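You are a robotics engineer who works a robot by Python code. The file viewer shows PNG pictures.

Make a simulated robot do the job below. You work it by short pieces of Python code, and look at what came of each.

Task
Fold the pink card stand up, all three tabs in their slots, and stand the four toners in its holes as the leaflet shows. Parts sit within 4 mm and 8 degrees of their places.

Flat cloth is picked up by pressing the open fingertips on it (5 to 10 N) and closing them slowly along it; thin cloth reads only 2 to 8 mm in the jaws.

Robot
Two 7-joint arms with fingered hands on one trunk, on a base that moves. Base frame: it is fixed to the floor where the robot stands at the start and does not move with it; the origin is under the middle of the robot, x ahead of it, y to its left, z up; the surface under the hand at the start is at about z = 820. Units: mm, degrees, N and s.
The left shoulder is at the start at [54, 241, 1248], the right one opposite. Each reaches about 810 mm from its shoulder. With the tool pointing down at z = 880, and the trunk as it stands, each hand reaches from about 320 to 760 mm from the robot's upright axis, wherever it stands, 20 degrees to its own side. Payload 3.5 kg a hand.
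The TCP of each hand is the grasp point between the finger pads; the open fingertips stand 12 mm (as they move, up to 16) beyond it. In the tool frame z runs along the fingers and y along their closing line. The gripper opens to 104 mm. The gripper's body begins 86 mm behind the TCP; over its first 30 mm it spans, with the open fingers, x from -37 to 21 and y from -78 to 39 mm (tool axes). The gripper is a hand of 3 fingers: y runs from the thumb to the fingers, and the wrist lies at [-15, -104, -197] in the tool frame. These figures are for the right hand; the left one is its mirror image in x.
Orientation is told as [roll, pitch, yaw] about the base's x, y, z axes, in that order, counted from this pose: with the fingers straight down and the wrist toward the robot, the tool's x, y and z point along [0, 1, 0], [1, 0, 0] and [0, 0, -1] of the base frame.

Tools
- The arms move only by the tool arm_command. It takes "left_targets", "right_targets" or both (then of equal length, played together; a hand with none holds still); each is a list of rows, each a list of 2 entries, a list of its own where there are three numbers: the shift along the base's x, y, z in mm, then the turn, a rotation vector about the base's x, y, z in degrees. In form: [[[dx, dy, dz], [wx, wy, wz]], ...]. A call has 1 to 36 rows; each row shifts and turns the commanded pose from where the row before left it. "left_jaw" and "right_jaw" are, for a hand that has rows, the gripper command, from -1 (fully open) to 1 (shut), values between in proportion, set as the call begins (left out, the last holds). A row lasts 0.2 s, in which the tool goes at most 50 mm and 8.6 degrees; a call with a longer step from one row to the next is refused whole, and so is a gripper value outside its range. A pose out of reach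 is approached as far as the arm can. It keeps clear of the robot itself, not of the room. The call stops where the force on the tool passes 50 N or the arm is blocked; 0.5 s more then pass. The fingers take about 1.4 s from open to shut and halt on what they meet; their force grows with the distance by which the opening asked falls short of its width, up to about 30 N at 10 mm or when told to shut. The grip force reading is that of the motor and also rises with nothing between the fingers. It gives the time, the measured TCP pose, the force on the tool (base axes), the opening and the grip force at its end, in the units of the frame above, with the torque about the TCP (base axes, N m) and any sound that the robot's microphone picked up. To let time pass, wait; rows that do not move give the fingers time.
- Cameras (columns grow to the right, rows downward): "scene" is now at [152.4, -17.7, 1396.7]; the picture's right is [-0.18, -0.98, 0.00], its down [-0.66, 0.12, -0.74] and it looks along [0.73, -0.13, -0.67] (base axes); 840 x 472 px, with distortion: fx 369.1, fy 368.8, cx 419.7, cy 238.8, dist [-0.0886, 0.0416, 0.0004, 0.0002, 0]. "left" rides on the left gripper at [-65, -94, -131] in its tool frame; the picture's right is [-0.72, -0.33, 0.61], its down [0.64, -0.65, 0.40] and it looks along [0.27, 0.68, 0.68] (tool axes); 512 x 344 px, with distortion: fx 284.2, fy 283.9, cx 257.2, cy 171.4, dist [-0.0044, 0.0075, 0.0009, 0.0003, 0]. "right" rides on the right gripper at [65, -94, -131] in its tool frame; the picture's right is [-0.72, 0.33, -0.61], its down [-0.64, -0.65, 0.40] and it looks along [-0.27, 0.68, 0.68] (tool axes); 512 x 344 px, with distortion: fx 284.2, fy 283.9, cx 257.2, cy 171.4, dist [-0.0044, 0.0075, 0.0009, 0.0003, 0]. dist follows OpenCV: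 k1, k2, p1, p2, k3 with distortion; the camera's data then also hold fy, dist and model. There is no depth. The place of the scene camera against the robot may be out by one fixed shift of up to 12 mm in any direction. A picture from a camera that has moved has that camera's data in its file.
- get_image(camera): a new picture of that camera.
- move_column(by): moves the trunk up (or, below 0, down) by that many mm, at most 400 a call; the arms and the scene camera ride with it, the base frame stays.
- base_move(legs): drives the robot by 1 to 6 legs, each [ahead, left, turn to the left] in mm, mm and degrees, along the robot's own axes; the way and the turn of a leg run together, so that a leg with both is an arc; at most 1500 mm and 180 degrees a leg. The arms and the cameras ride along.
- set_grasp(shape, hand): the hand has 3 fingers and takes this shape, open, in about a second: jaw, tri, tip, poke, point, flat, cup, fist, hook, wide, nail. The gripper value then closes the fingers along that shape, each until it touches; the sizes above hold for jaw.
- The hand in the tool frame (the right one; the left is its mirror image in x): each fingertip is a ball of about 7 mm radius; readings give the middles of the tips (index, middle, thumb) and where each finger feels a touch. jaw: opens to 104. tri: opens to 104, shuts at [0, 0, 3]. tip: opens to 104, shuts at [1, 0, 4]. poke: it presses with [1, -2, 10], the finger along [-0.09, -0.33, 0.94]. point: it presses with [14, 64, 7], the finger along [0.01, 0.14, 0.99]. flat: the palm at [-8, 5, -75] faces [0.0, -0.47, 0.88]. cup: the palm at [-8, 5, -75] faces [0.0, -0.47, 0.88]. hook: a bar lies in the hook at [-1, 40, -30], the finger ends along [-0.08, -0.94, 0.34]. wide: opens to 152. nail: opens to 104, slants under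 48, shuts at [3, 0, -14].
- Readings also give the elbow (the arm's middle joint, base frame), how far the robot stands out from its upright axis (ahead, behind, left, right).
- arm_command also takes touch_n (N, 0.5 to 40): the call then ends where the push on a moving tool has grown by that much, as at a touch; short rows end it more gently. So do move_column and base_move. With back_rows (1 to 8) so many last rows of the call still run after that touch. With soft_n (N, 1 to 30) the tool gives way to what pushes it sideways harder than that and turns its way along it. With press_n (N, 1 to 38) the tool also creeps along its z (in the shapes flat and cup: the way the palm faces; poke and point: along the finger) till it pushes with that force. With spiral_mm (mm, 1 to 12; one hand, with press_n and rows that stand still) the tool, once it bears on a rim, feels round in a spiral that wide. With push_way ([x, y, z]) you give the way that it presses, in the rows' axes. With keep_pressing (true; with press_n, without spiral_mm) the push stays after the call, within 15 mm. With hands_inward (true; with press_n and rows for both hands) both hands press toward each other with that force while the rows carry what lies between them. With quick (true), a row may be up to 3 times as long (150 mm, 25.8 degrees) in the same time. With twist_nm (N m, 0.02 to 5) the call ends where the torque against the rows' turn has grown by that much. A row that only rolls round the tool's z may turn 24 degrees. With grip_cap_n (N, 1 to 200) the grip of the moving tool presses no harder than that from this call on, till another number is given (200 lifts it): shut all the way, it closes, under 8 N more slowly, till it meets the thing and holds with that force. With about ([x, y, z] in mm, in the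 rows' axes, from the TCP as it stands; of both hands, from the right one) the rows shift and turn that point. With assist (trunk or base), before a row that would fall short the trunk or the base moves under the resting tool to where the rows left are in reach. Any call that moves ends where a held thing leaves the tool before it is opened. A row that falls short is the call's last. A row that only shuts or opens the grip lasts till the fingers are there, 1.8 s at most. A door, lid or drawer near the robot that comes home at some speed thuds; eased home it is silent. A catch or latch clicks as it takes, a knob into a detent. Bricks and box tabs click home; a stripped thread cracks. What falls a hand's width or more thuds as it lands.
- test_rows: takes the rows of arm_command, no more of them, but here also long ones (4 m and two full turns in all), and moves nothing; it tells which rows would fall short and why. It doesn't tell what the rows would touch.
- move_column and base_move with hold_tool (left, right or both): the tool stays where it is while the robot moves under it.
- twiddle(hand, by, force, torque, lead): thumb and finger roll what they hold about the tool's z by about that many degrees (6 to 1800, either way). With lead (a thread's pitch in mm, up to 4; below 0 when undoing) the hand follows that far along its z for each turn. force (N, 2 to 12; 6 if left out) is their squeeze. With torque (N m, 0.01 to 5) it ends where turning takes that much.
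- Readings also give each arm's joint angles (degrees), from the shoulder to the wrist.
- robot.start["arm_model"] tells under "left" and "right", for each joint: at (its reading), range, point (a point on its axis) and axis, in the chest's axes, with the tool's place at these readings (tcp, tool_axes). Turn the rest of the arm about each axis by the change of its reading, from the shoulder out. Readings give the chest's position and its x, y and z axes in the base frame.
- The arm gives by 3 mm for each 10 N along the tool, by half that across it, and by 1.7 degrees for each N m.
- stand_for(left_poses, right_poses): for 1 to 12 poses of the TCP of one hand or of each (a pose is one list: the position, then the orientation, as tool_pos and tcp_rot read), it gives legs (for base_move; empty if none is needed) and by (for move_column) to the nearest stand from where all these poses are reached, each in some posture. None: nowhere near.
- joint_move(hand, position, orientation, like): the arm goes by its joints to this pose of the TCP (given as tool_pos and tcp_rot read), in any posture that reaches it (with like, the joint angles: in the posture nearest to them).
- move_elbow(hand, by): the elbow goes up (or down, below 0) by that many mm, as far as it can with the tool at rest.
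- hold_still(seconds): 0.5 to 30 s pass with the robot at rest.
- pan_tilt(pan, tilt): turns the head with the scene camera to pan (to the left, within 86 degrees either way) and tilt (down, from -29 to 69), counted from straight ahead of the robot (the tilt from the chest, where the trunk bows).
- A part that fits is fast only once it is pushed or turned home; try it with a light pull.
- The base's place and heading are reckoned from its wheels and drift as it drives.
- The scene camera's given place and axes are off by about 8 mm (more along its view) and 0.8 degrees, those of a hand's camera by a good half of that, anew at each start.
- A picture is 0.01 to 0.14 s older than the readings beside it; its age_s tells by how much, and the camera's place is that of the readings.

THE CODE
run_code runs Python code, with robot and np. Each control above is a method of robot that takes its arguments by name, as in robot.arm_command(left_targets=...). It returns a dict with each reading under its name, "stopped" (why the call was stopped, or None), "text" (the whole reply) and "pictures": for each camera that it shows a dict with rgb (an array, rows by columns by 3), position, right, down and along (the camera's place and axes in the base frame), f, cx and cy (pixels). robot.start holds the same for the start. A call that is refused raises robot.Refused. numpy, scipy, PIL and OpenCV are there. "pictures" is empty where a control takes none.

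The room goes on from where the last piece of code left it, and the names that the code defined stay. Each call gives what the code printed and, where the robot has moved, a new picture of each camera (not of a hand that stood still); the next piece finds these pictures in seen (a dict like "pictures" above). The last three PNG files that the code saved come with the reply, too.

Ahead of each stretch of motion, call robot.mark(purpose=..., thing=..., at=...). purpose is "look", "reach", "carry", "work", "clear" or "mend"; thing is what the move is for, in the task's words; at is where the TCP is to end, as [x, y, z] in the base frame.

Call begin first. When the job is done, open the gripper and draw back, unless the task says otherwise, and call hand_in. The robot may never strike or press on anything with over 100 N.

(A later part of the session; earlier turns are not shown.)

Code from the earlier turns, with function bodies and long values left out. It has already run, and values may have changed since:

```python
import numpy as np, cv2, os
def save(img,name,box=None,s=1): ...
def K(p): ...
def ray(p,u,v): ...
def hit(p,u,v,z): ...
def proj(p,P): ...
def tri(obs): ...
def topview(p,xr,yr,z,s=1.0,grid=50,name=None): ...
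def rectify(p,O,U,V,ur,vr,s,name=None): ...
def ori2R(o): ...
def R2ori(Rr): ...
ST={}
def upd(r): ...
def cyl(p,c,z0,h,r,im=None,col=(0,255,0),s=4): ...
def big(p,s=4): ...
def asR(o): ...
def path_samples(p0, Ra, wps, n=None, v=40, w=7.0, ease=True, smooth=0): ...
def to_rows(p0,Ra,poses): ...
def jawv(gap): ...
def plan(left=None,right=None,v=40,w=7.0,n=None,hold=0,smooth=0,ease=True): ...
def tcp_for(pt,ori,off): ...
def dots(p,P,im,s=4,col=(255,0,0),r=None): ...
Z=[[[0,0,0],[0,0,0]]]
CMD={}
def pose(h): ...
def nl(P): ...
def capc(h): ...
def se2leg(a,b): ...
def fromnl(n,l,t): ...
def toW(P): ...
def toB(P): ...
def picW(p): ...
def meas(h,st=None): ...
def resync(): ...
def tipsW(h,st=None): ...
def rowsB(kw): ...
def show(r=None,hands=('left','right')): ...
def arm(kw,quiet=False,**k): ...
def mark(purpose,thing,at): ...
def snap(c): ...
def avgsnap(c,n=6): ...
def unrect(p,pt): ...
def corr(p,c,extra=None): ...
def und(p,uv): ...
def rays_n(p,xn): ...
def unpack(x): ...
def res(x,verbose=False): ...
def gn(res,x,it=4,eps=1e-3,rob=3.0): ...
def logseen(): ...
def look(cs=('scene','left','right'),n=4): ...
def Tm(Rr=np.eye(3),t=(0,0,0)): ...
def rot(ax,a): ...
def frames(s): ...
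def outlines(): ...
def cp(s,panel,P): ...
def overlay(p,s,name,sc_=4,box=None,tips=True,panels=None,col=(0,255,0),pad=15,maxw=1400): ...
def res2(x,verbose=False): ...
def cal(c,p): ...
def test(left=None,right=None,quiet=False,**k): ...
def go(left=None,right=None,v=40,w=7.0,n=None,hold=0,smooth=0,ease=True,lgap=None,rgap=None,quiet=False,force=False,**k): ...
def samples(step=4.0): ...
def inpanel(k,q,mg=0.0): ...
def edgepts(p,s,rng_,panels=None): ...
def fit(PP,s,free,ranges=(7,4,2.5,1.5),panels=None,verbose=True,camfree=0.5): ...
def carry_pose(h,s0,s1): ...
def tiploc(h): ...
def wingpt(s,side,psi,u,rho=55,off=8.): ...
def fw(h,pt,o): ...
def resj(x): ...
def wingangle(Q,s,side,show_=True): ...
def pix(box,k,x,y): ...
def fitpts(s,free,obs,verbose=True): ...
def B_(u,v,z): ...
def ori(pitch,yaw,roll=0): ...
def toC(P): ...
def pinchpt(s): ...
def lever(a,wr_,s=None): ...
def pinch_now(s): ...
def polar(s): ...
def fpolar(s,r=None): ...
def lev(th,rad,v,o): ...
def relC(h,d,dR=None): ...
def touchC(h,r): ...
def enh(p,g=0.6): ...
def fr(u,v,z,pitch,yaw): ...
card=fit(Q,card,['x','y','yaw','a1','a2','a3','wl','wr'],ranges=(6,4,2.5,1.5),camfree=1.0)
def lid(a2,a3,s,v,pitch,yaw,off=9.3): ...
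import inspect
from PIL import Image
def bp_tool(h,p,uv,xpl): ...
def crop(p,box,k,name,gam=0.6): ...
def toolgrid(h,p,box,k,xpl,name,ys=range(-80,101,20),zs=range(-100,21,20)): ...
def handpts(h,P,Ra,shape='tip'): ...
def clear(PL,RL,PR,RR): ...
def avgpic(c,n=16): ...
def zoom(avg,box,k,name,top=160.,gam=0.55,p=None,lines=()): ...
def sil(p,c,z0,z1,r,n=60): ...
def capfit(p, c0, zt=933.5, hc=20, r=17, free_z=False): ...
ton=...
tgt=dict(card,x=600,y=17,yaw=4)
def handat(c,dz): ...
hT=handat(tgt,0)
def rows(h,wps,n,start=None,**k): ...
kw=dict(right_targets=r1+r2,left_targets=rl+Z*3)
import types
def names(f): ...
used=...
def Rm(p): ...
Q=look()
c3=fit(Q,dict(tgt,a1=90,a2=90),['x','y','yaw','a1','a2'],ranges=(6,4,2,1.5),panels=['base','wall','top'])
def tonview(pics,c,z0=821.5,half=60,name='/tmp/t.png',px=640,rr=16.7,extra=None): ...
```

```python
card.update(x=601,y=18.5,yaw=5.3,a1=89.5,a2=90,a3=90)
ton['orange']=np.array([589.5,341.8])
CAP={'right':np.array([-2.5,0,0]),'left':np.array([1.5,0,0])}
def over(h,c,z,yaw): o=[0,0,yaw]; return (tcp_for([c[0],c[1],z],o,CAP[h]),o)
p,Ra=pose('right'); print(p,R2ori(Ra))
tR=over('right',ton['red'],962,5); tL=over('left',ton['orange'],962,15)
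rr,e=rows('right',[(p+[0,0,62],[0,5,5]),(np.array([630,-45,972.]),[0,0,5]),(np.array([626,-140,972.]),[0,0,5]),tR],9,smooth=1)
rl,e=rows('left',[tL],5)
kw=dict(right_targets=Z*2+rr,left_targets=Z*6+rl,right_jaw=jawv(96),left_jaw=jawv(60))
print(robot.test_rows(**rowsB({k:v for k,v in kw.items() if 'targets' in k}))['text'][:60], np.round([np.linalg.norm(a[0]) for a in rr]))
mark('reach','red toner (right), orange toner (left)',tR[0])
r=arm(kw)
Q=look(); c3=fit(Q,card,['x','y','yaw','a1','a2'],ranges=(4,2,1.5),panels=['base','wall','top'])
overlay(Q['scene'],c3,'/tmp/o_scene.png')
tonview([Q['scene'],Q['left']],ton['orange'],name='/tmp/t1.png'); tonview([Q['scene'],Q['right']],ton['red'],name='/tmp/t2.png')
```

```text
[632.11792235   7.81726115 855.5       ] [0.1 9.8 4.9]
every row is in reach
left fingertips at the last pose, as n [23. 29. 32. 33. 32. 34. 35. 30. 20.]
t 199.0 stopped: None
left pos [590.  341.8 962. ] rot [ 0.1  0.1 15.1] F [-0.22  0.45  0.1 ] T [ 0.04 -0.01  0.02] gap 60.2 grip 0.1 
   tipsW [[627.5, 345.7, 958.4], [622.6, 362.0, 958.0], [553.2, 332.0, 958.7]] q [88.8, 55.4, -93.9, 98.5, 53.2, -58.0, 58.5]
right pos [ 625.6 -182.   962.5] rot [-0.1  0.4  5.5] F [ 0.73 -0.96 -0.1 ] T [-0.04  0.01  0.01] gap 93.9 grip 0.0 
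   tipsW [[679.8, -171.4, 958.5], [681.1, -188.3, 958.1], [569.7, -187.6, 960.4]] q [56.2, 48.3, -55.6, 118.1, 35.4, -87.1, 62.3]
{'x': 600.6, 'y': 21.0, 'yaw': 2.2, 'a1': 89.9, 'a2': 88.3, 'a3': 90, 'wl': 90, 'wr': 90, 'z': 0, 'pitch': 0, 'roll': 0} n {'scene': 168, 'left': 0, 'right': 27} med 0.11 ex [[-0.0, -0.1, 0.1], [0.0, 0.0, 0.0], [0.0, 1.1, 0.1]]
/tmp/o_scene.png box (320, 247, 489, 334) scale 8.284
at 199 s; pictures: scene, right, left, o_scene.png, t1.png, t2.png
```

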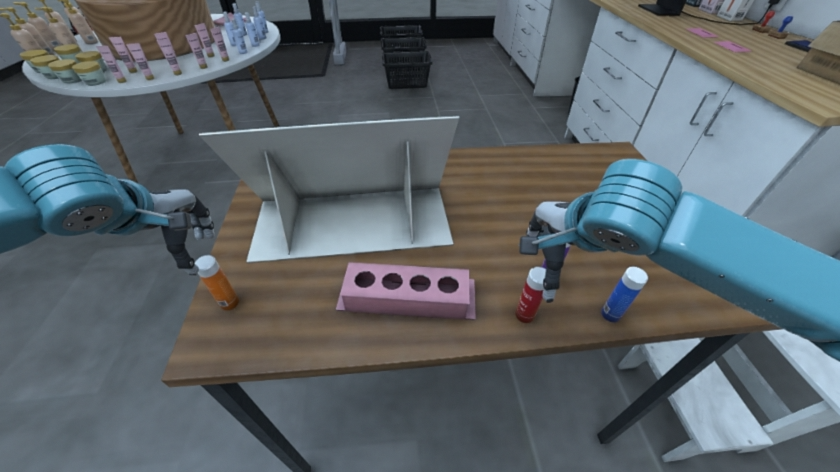

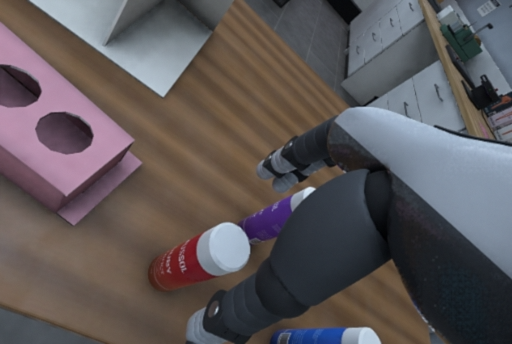

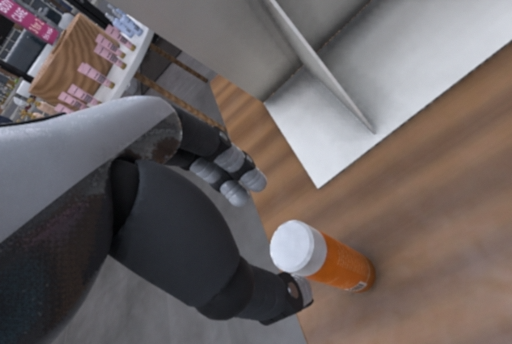

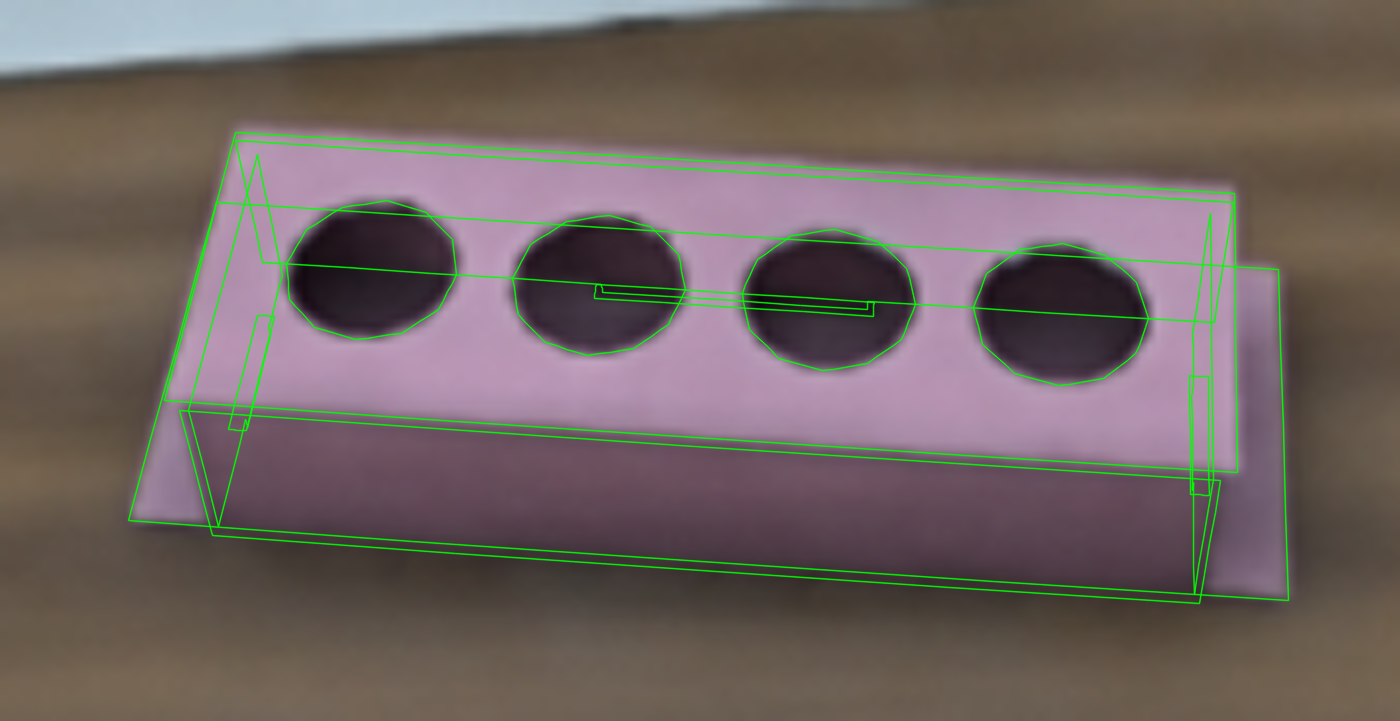

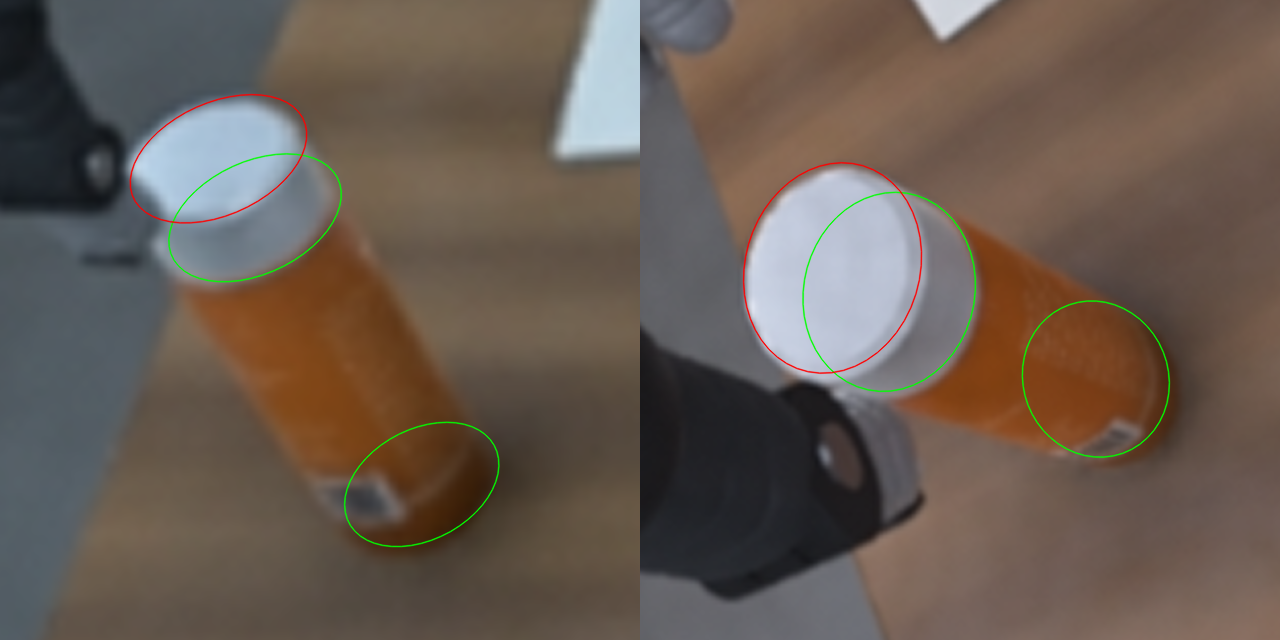

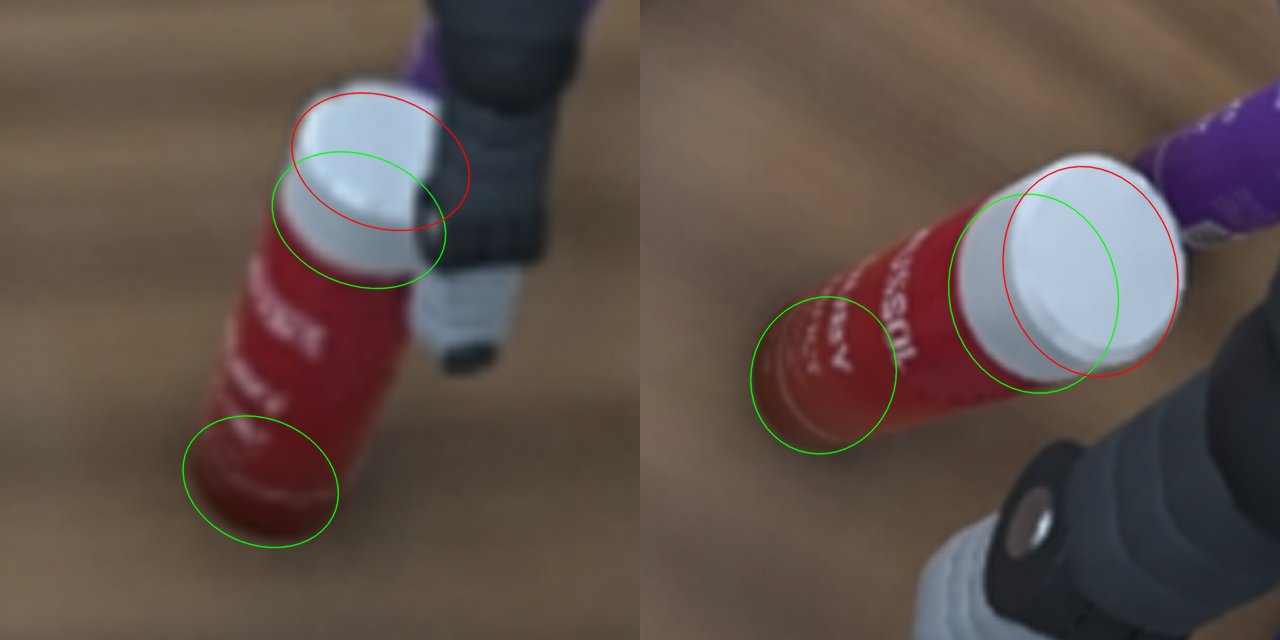

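```python
card.update(x=c3['x'],y=c3['y'],yaw=c3['yaw'],a1=90,a2=89)
AR=avgpic('right',12)
zoom(AR,(0,20,160,230),5.2,'/tmp/a.png',top=190,gam=0.6)
overlay(Q['right'],dict(card,a2=90),'/tmp/b.png',box=(0,20,160,230))
AS=avgpic('scene',6); zoom(AS,(330,255,485,325),9,'/tmp/c.png',top=190,gam=0.6)
```

```text
/tmp/b.png box (0, 20, 160, 230) scale 5.238
at 199 s; pictures: a.png, b.png, c.png
```

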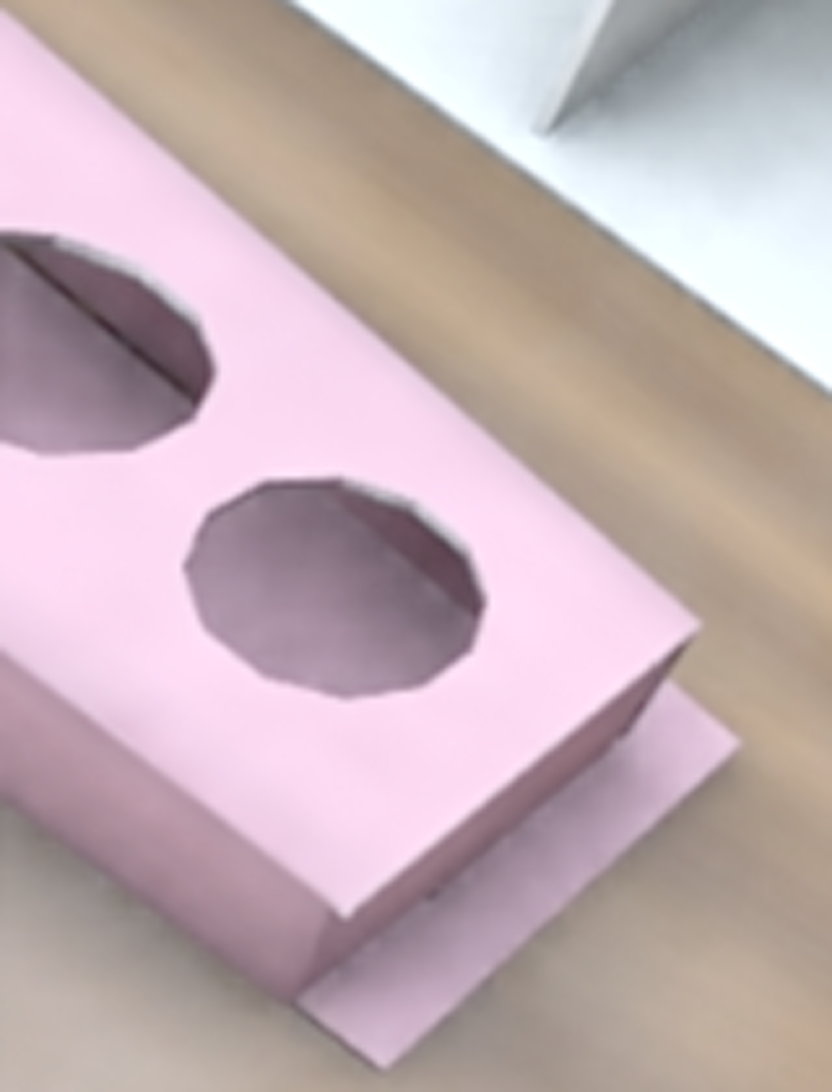

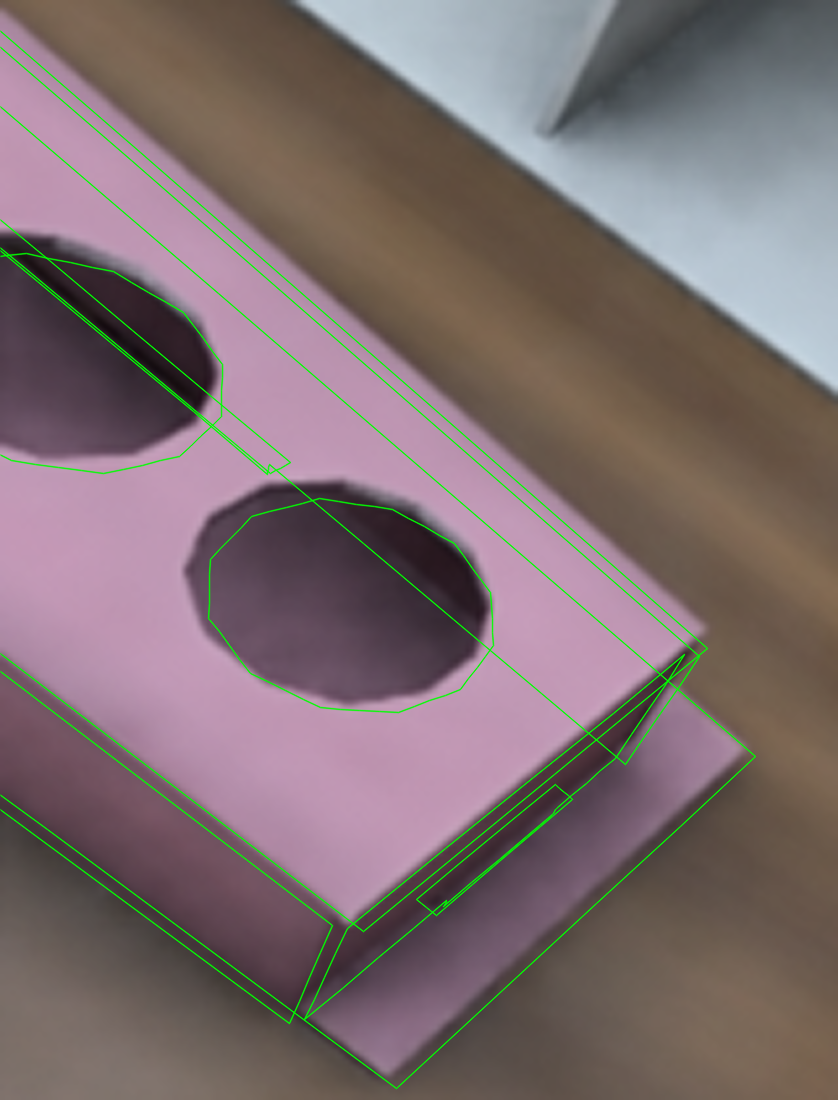

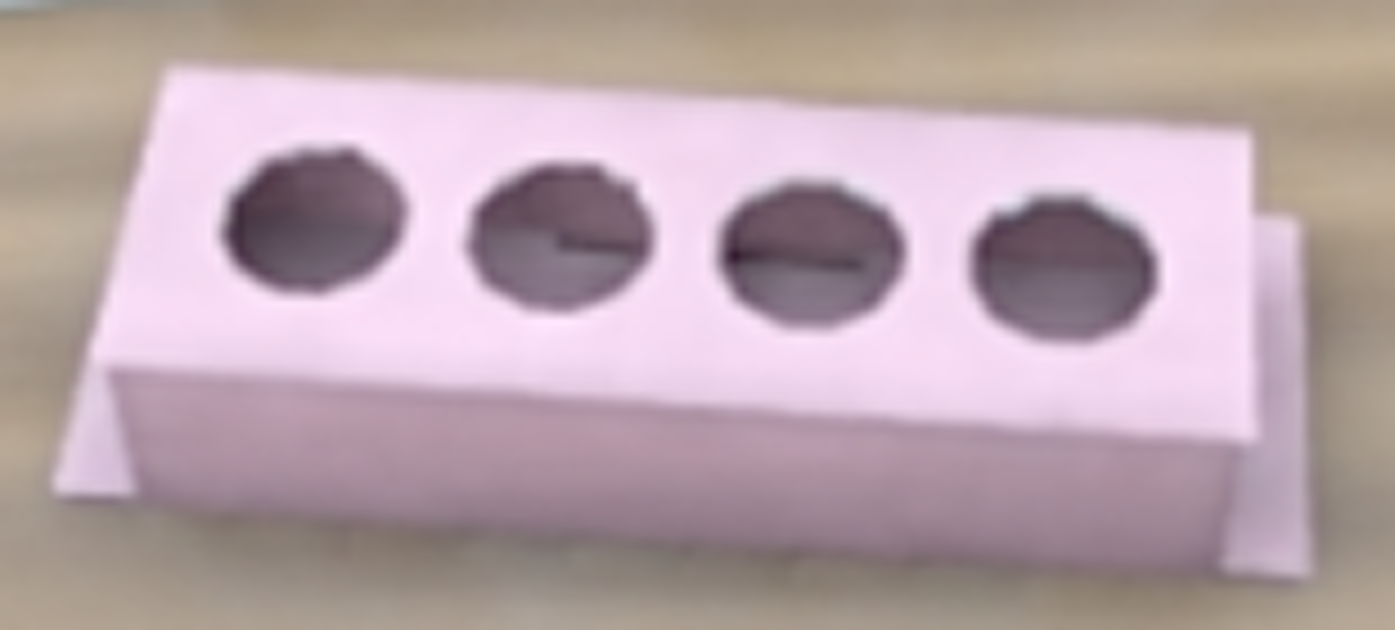

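```python
ton['orange']=np.array([588.3,341.9]); ton['red']=np.array([626.5,-187.5])
resync()
tR=over('right',ton['red'],922,5); tL=over('left',ton['orange'],922,15)
mark('reach','red toner (right), orange toner (left)',tR[0])
r=go([tL],[tR],v=16,rgap=56,lgap=56)
r=arm(dict(left_targets=Z,right_targets=Z,left_jaw=1,right_jaw=1),grip_cap_n=12)
for h in('left','right'): print(h,ST[h+'_fingertips'],capc(h),r[h+'_touch'])
Q=look()
tonview([Q['scene'],Q['left']],ton['orange'],name='/tmp/t1.png'); tonview([Q['scene'],Q['right']],ton['red'],name='/tmp/t2.png')
```

```text
t 200.3 stopped: None
left pos [588.8 340.5 921.1] rot [ 0.1  0.2 15.1] F [-0.14 -0.18  0.1 ] T [-0.    0.03 -0.01] gap 55.2 grip 0.0 
   tipsW [[623.8, 343.6, 917.1], [619.8, 360.4, 917.5], [554.5, 331.0, 918.4]] q [83.9, 54.1, -94.6, 96.2, 48.5, -54.2, 61.1]
right pos [ 625.1 -185.3  921.2] rot [-0.1 -0.2  4.9] F [-0.26  0.25 -0.9 ] T [ 0.03 -0.02 -0.06] gap 55.1 grip 0.0 
   tipsW [[659.0, -176.9, 917.0], [662.2, -193.4, 917.7], [589.4, -188.1, 917.8]] q [51.3, 48.4, -57.5, 115.9, 29.9, -81.8, 63.8]
t 202.5 stopped: None
left pos [588.9 340.2 921.5] rot [ 0.1  0.2 15.1] F [ 0.13 -0.34  0.01] T [ 0.01 -0.01  0.02] gap 24.9 grip 10.4 
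   tipsW [[607.6, 339.6, 918.2], [604.6, 355.9, 917.9], [565.0, 333.9, 918.6]] q [83.9, 54.1, -94.5, 96.2, 48.5, -54.2, 61.1]
   touchW [[604.0, 340.5, 917.1], [600.5, 352.0, 916.5], [572.8, 335.5, 918.2]]
right pos [ 625.  -185.4  921.1] rot [-0.1 -0.2  4.9] F [0.17 0.01 0.16] T [-0.   -0.02  0.  ] gap 28.8 grip 9.0 
   tipsW [[644.4, -176.8, 917.6], [644.3, -194.7, 917.5], [601.9, -187.5, 918.6]] q [51.2, 48.4, -57.5, 115.9, 29.9, -81.8, 63.8]
   touchW [[639.9, -180.3, 916.5], [640.6, -194.5, 917.0], [607.1, -187.9, 918.8]]
left [[-5.5, 17.9, 3.2], [11.0, 19.3, 3.6], [0.1, -24.7, 3.0]] (array([ 4.5, -2.4]), 22.7) [[-3.7, 14.7, 4.3], [8.4, 14.3, 5.0], [-0.4, -16.7, 3.4]]
right [[6.9, 20.0, 3.6], [-10.9, 18.4, 3.7], [-0.2, -23.2, 2.4]] (array([-0.2, -1. ]), 22.2) [[3.8, 15.2, 4.6], [-10.4, 14.7, 4.2], [-1.0, -18.1, 2.2]]
at 202 s; pictures: scene, right, left, t1.png, t2.png
```

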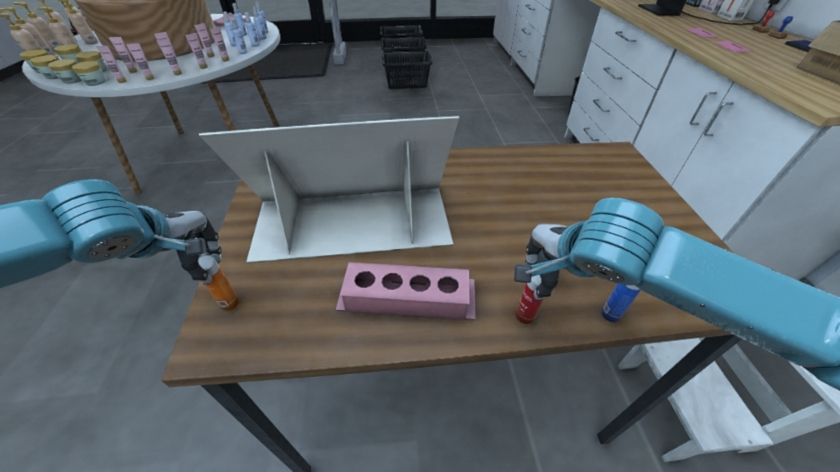

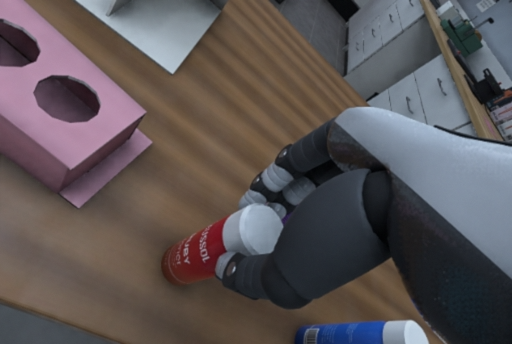

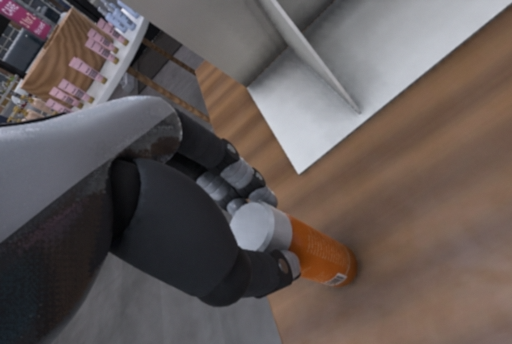

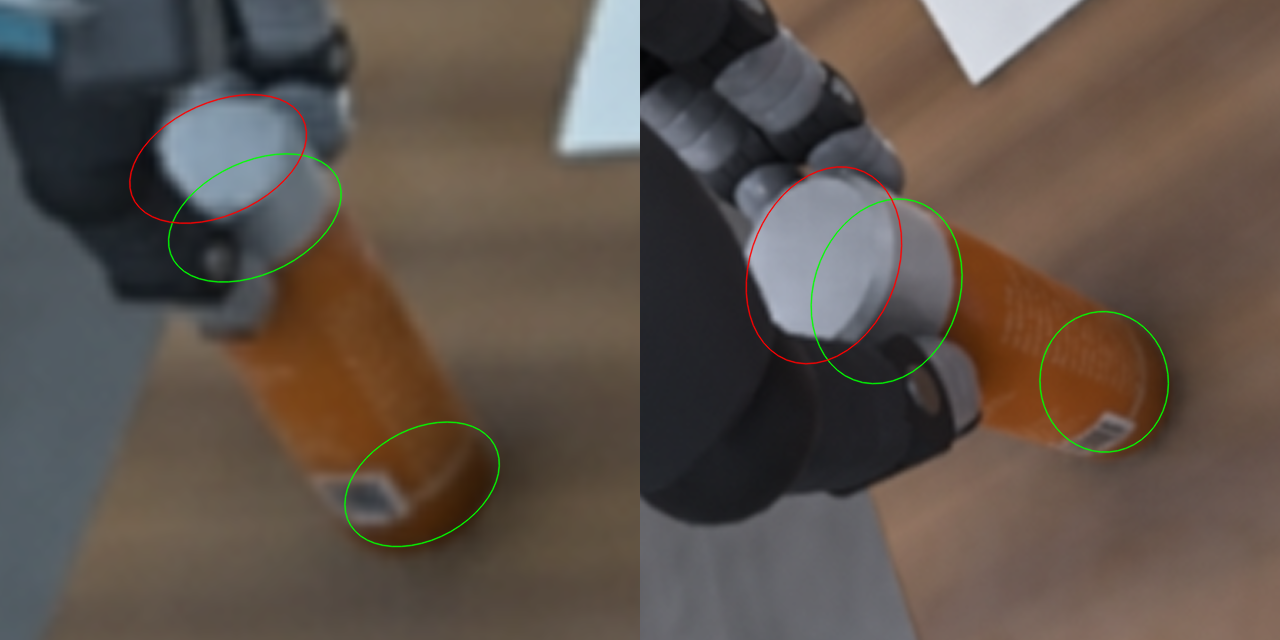

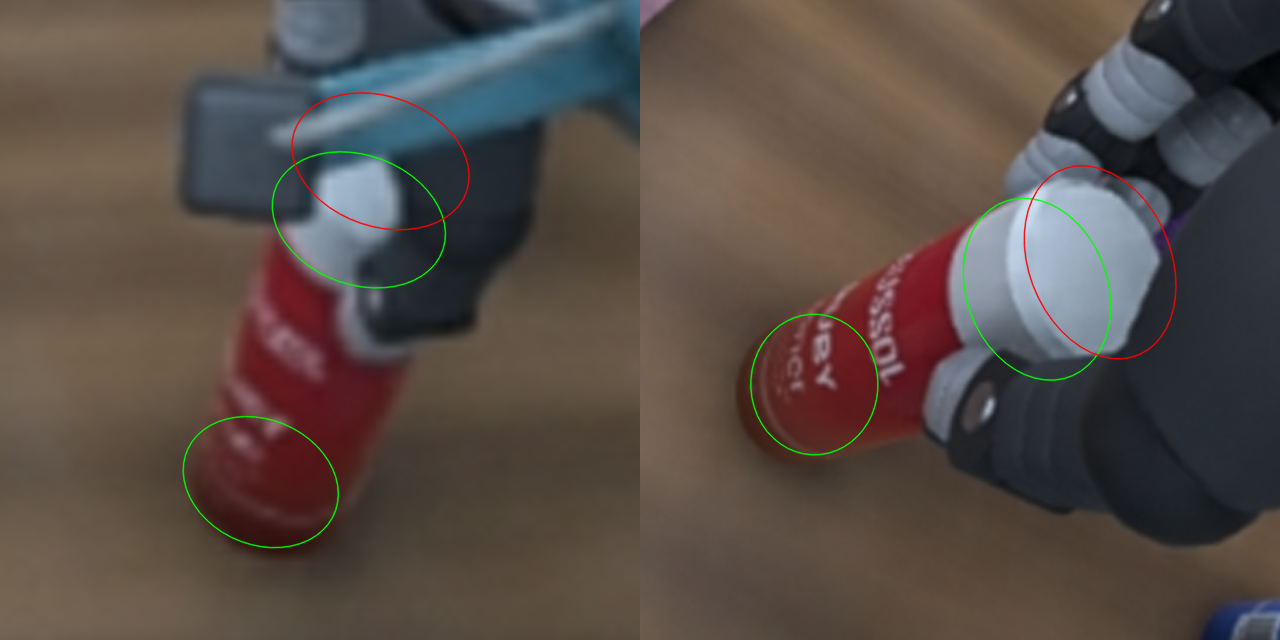

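```python
def hole(i,c=None): return cp(c or card,'top',[-36,(71.7,23.9,-23.9,-71.7)[i],-1.3])
print([hole(i).round(1) for i in range(4)])
resync()
OFF={'right':np.array([-1.0,-1.5,0]),'left':np.array([2.5,-2.0,0])}
def overh(h,i,z,yaw): o=[0,0,yaw]; H=hole(i); return (tcp_for([H[0],H[1],z],o,OFF[h]),o)
pR=pose('right')[0]; pL=pose('left')[0]
tR=overh('right',2,980,3)
wR=[(pR+[0,0,40],None),(pR+[3,35,72],None),(tR[0]+[0,-40,14],tR[1]),tR]
wL=[(pL+[0,0,40],None),(np.array([600,310,1020.]),[0,0,10]),(np.array([612,250,1055.]),[0,0,3])]
mark('carry','red toner to its hole',tR[0])
r=go(wL,wR,v=30,smooth=1)
for h in('left','right'): print(h,ST[h+'_fingertips'],capc(h),r[h+'_touch'])
Q=look(); c3=fit(Q,card,['x','y','yaw','a2'],ranges=(3,2,1.5),panels=['base','wall','top'])
cR=meas('right')[0]+meas('right')[1]@OFF['right']
tonview([Q['scene'],Q['right']],cR[:2],z0=cR[2]-99.6,name='/tmp/t2.png',px=760)
```

```text
[array([633.8,  94.1, 869.7]), array([635.6,  46.3, 869.7]), array([637.5,  -1.4, 869.7]), array([639.3, -49.2, 869.7])]
t 205.0 stopped: None
left pos [ 612.9  250.5 1056.1] rot [-0.5 -0.2  2.9] F [ 0.1  -0.53 -1.1 ] T [ 0.01 -0.02  0.01] gap 25.6 grip 12.0 
   tipsW [[630.9, 244.6, 1052.1], [631.6, 262.4, 1052.5], [590.1, 248.9, 1052.4]] q [98.8, 46.2, -90.2, 99.4, 64.6, -65.5, 50.5]
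   touchW [[627.1, 246.9, 1052.8], [627.2, 259.3, 1052.5], [595.1, 247.7, 1053.1]]
right pos [639.7  -1.4 979.8] rot [0.1 0.1 2.6] F [ 0.21  0.57 -1.1 ] T [-0.02  0.    0.01] gap 27.0 grip 11.8 
   tipsW [[657.9, 5.9, 976.7], [658.6, -11.4, 976.0], [616.5, -2.6, 977.4]] q [67.8, 14.7, -63.8, 94.1, 26.4, -97.2, 69.4]
   touchW [[653.7, 4.3, 976.3], [655.6, -9.7, 975.5], [621.3, -3.5, 977.4]]
left [[-6.7, 17.7, 4.1], [11.0, 19.3, 3.6], [-0.4, -22.8, 3.6]] (array([ 3.9, -1.4]), 21.9) [[-4.3, 14.0, 3.4], [8.1, 14.7, 3.6], [-1.8, -17.9, 3.0]]
right [[6.4, 18.5, 3.1], [-10.9, 18.4, 3.7], [-0.2, -23.2, 2.4]] (array([-2.1, -1.5]), 21.8) [[5.0, 14.2, 3.5], [-9.0, 15.5, 4.3], [-1.3, -18.5, 2.4]]
{'x': 600.4, 'y': 21.3, 'yaw': 2.1, 'a1': 90, 'a2': 87.5, 'a3': 90, 'wl': 90, 'wr': 90, 'z': 0, 'pitch': 0, 'roll': 0} n {'scene': 153, 'left': 63, 'right': 77} med 0.13 ex [[0.0, -0.3, 0.0], [1.4, -0.0, -0.0], [-1.2, 0.3, 0.5]]
at 205 s; pictures: scene, right, left, t2.png
```

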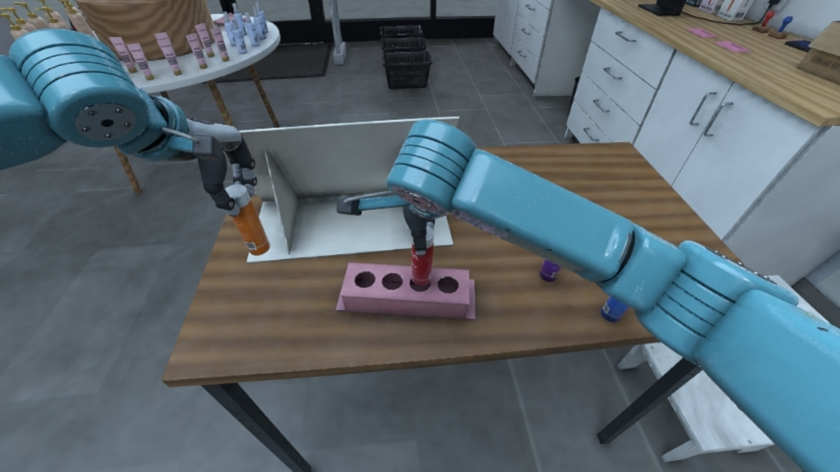

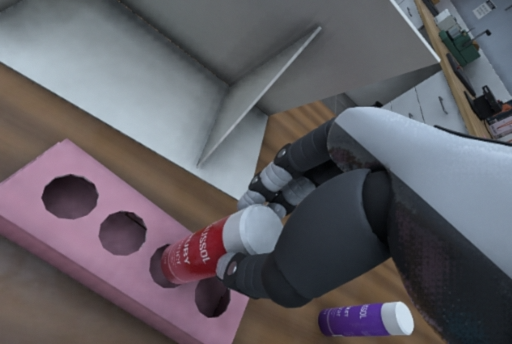

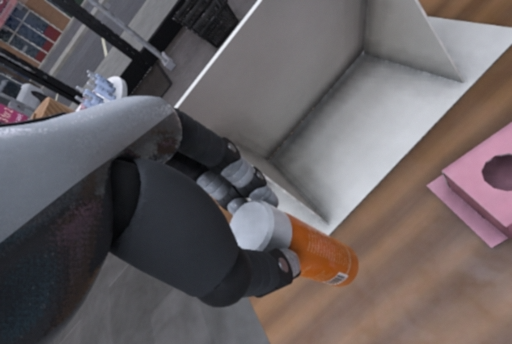

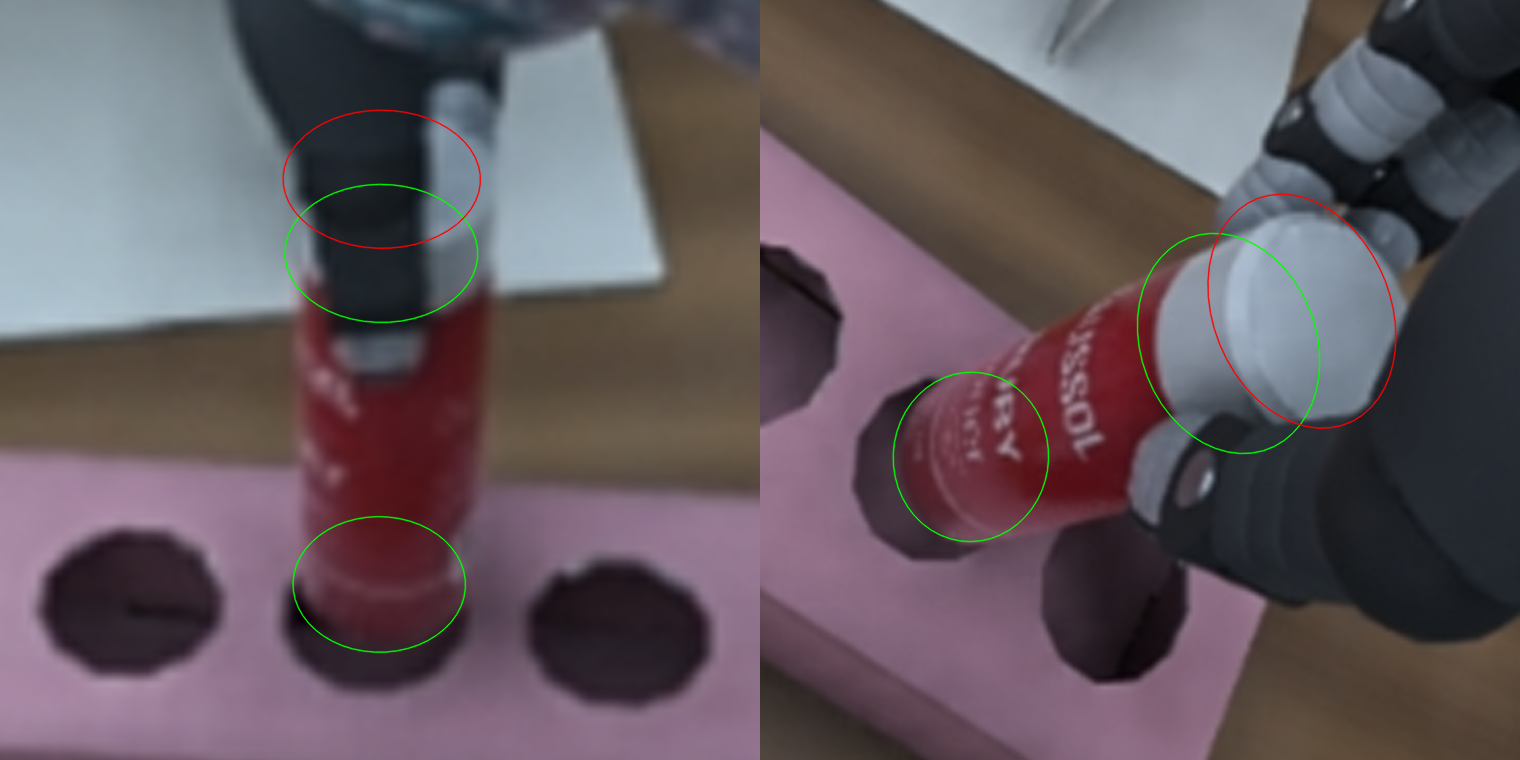

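```python
def percam(Qs,base):
    return {c:fit({c:Qs[c]},base,['x','y'],ranges=(3,2,1.5),panels=['top'],verbose=False,camfree=0.01) for c in Qs}
def alignview(Qs,i,zb,ds={},name='/tmp/t.png',px=760,rr=16.7,win=42,pc=None):
    pc=pc or percam(Qs,dict(card,a1=90,a2=88.5)); tiles=[]
    for c,p in Qs.items():
        H=hole(i,pc[c]); d=np.array(ds.get(c,(0,0)),float); C=H[:2]+d
        m=proj(p,np.array([[H[0],H[1],zb+12]]))[0]; dist=(H-p['position'])@p['along']; s=px/(2*win*p['f']/dist)
        M=np.array([[s,0,px/2-s*m[0]],[0,s,px/2-s*m[1]]]); src=(255*(p['rgb']/255.)**0.7).astype(np.uint8); im=cv2.warpAffine(src,M,(px,px),flags=cv2.INTER_CUBIC)
        t_=np.linspace(0,2*np.pi,60); tf=lambda uv:((uv@M[:,:2].T+M[:,2])*16).round().astype(np.int32)
        cv2.polylines(im,[tf(sil(p,C,zb+1.5,zb+60,rr).astype(float))],True,(0,255,0),1,cv2.LINE_AA,4)
        cv2.polylines(im,[tf(proj(p,np.stack([H[0]+18.5*np.cos(t_),H[1]+18.5*np.sin(t_),np.full(60,H[2])],1)))],True,(255,255,0),1,cv2.LINE_AA,4)
        print(c,'hole',H.round(1),'px/mm',round(px/2/win,1),'azim',round(float(np.degrees(np.arctan2(*(H-p['position'])[[1,0]])))))
        tiles.append(im)
    Image.fromarray(np.hstack(tiles)).save(name); return pc
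card.update(x=600.5,y=21.2,yaw=2.15,a1=90,a2=88.5)
zb=meas('right')[0][2]-99.6
pc=alignview({c:Q[c] for c in('scene','right')},2,zb,ds={'scene':(1.7,-2.1),'right':(1.7,-2.1)})
```

```text
scene hole [637.6  -1.4 870. ] px/mm 9.0 azim 6
right hole [635.6  -0.9 870. ] px/mm 9.0 azim -33
at 205 s; pictures: t.png
```

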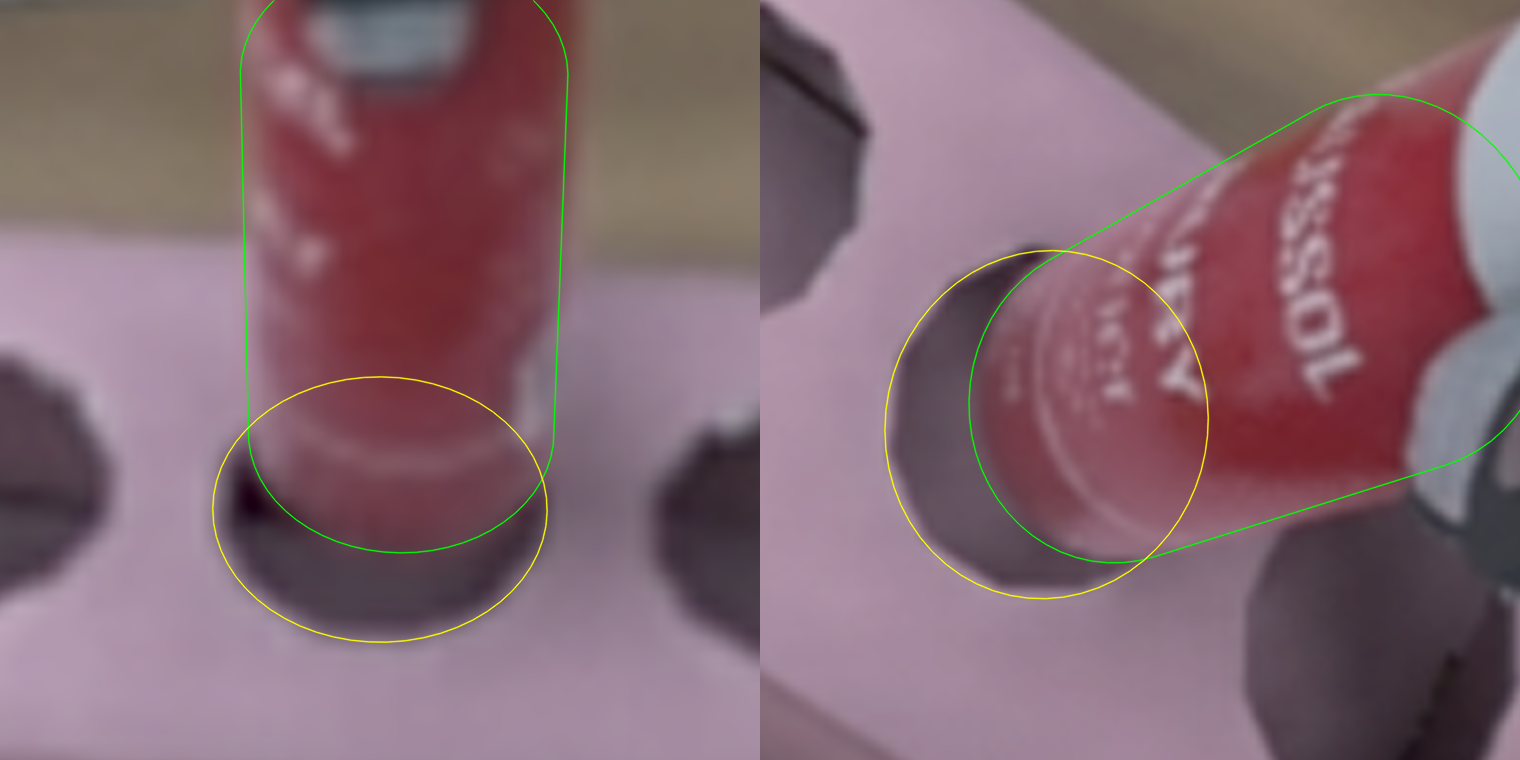

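```python
def insert(h,d,zend=921.5,**k):
    p,Ra=pose(h); pm=meas(h)[0]; dz=zend-pm[2]
    rws=[[[d[0]*0.7,d[1]*0.7,-1.5],[0,0,0]],[[d[0]*0.3,d[1]*0.3,-3.0],[0,0,0]]]; rem=dz+4.5; n=int(np.ceil(-rem/5))
    rws+=[[[0,0,rem/n],[0,0,0]]]*n
    return arm({h+'_targets':rws},touch_n=3,**k)
mark('carry','red toner into its hole',meas('right')[0]*[1,1,0]+[-1.9,2.3,923])
r=insert('right',(-1.9,2.3))
Q=look(['scene','right']); c3=fit(Q,card,['x','y','yaw','a2'],ranges=(3,2,1.5),panels=['base','wall','top'])
tonview([Q['scene'],Q['right']],hole(2,c3)[:2],z0=824.1,name='/tmp/t2.png',px=760)
```

```text
t 208.4 stopped: stopped in row 13 (right hand): the force on the tool changed by as much as was asked; the commanded pose now lies on the row's line, as far along as the tool got
right pos [636.1  -0.2 923.3] rot [0.2 0.  2.6] F [-0.76 -0.26  1.4 ] T [-0.03  0.01 -0.03] gap 25.7 grip 11.8 
   tipsW [[655.3, 6.6, 919.6], [656.1, -11.8, 919.4], [612.9, -1.4, 920.9]] q [62.3, 14.4, -66.6, 91.2, 21.4, -91.0, 71.1]
   touchW [[650.5, 3.9, 918.9], [651.3, -9.8, 918.5], [618.0, -1.6, 920.9]]
  | stopped in row 13 (right hand): the force on the tool changed by as much as was asked; the commanded pose now lies on the row's line, as far along as the tool got
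{'x': 598.4, 'y': 24.1, 'yaw': 1.5, 'a1': 90, 'a2': 87.4, 'a3': 90, 'wl': 90, 'wr': 90, 'z': 0, 'pitch': 0, 'roll': 0} n {'scene': 110, 'right': 86} med 0.16 ex [[0.1, -2.7, 0.0], [-0.1, 0.0, 1.0]]
at 208 s; pictures: scene, right, t2.png
```

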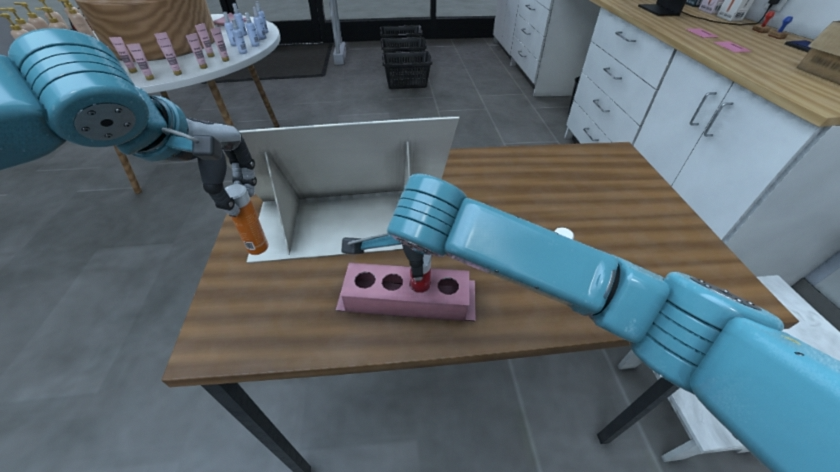

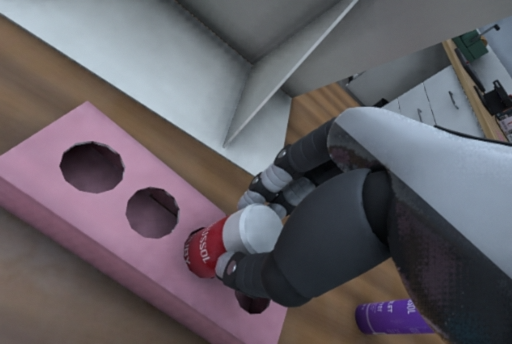

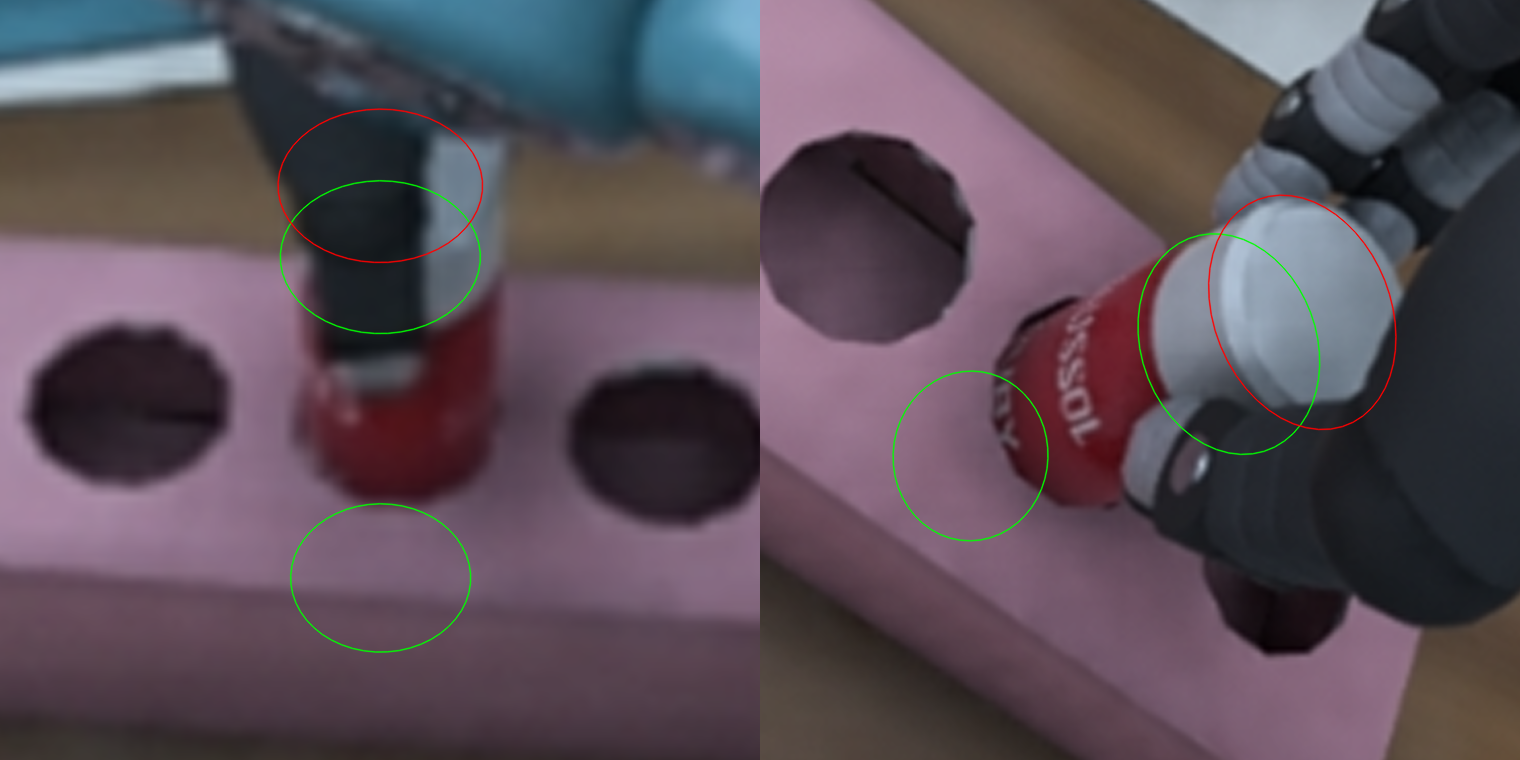

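```python
card.update(x=598.6,y=21.6,yaw=1.5)
resync(); pR=pose('right')[0]; pL=pose('left')[0]
ton['purple']=np.array([723.5,-240.8])
OFF['left']=np.array([3.0,-1.5,0])
tR=over('right',ton['purple'],962,8); tL=overh('left',3,979,-12)
rr,e=rows('right',[(pR+[0,0,45],None),(np.array([660,-90,975.]),[0,0,5]),tR],10,smooth=1)
rl,e=rows('left',[(np.array([628,100,1062.]),[0,0,-4]),(np.array([636,-10,1062.]),[0,0,-10]),(tL[0]+[0,0,70],tL[1]),tL],13,smooth=1)
kw=dict(right_targets=Z*2+rr+Z*5,left_targets=Z*4+rl)
print(robot.test_rows(**rowsB(kw))['text'][:40])
Pl=pL+np.cumsum([a[0] for a in kw['left_targets']],0); Pr=pR+np.cumsum([a[0] for a in kw['right_targets']],0)
print(np.c_[Pl,Pr].round())
```

```text
every row is in reach
left fingertips at
[[ 613.  251. 1056.  636.   -0.  923.]
 [ 613.  251. 1056.  636.   -0.  923.]
 [ 613.  251. 1056.  637.   -2.  944.]
 [ 613.  251. 1056.  639.  -13.  963.]
 [ 615.  230. 1057.  646.  -39.  971.]
 [ 618.  203. 1058.  655.  -71.  973.]
 [ 621.  171. 1059.  666. -102.  973.]
 [ 624.  140. 1060.  678. -133.  971.]
 [ 627.  109. 1061.  691. -163.  969.]
 [ 630.   78. 1062.  704. -194.  966.]
 [ 632.   46. 1062.  716. -220.  964.]
 [ 634.   15. 1062.  723. -238.  962.]
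 [ 636.  -16. 1058.  723. -238.  962.]
 [ 637.  -40. 1047.  723. -238.  962.]
 [ 637.  -51. 1023.  723. -238.  962.]
 [ 637.  -52.  997.  723. -238.  962.]
 [ 637.  -52.  979.  723. -238.  962.]]
at 208 s; pictures: scene
```

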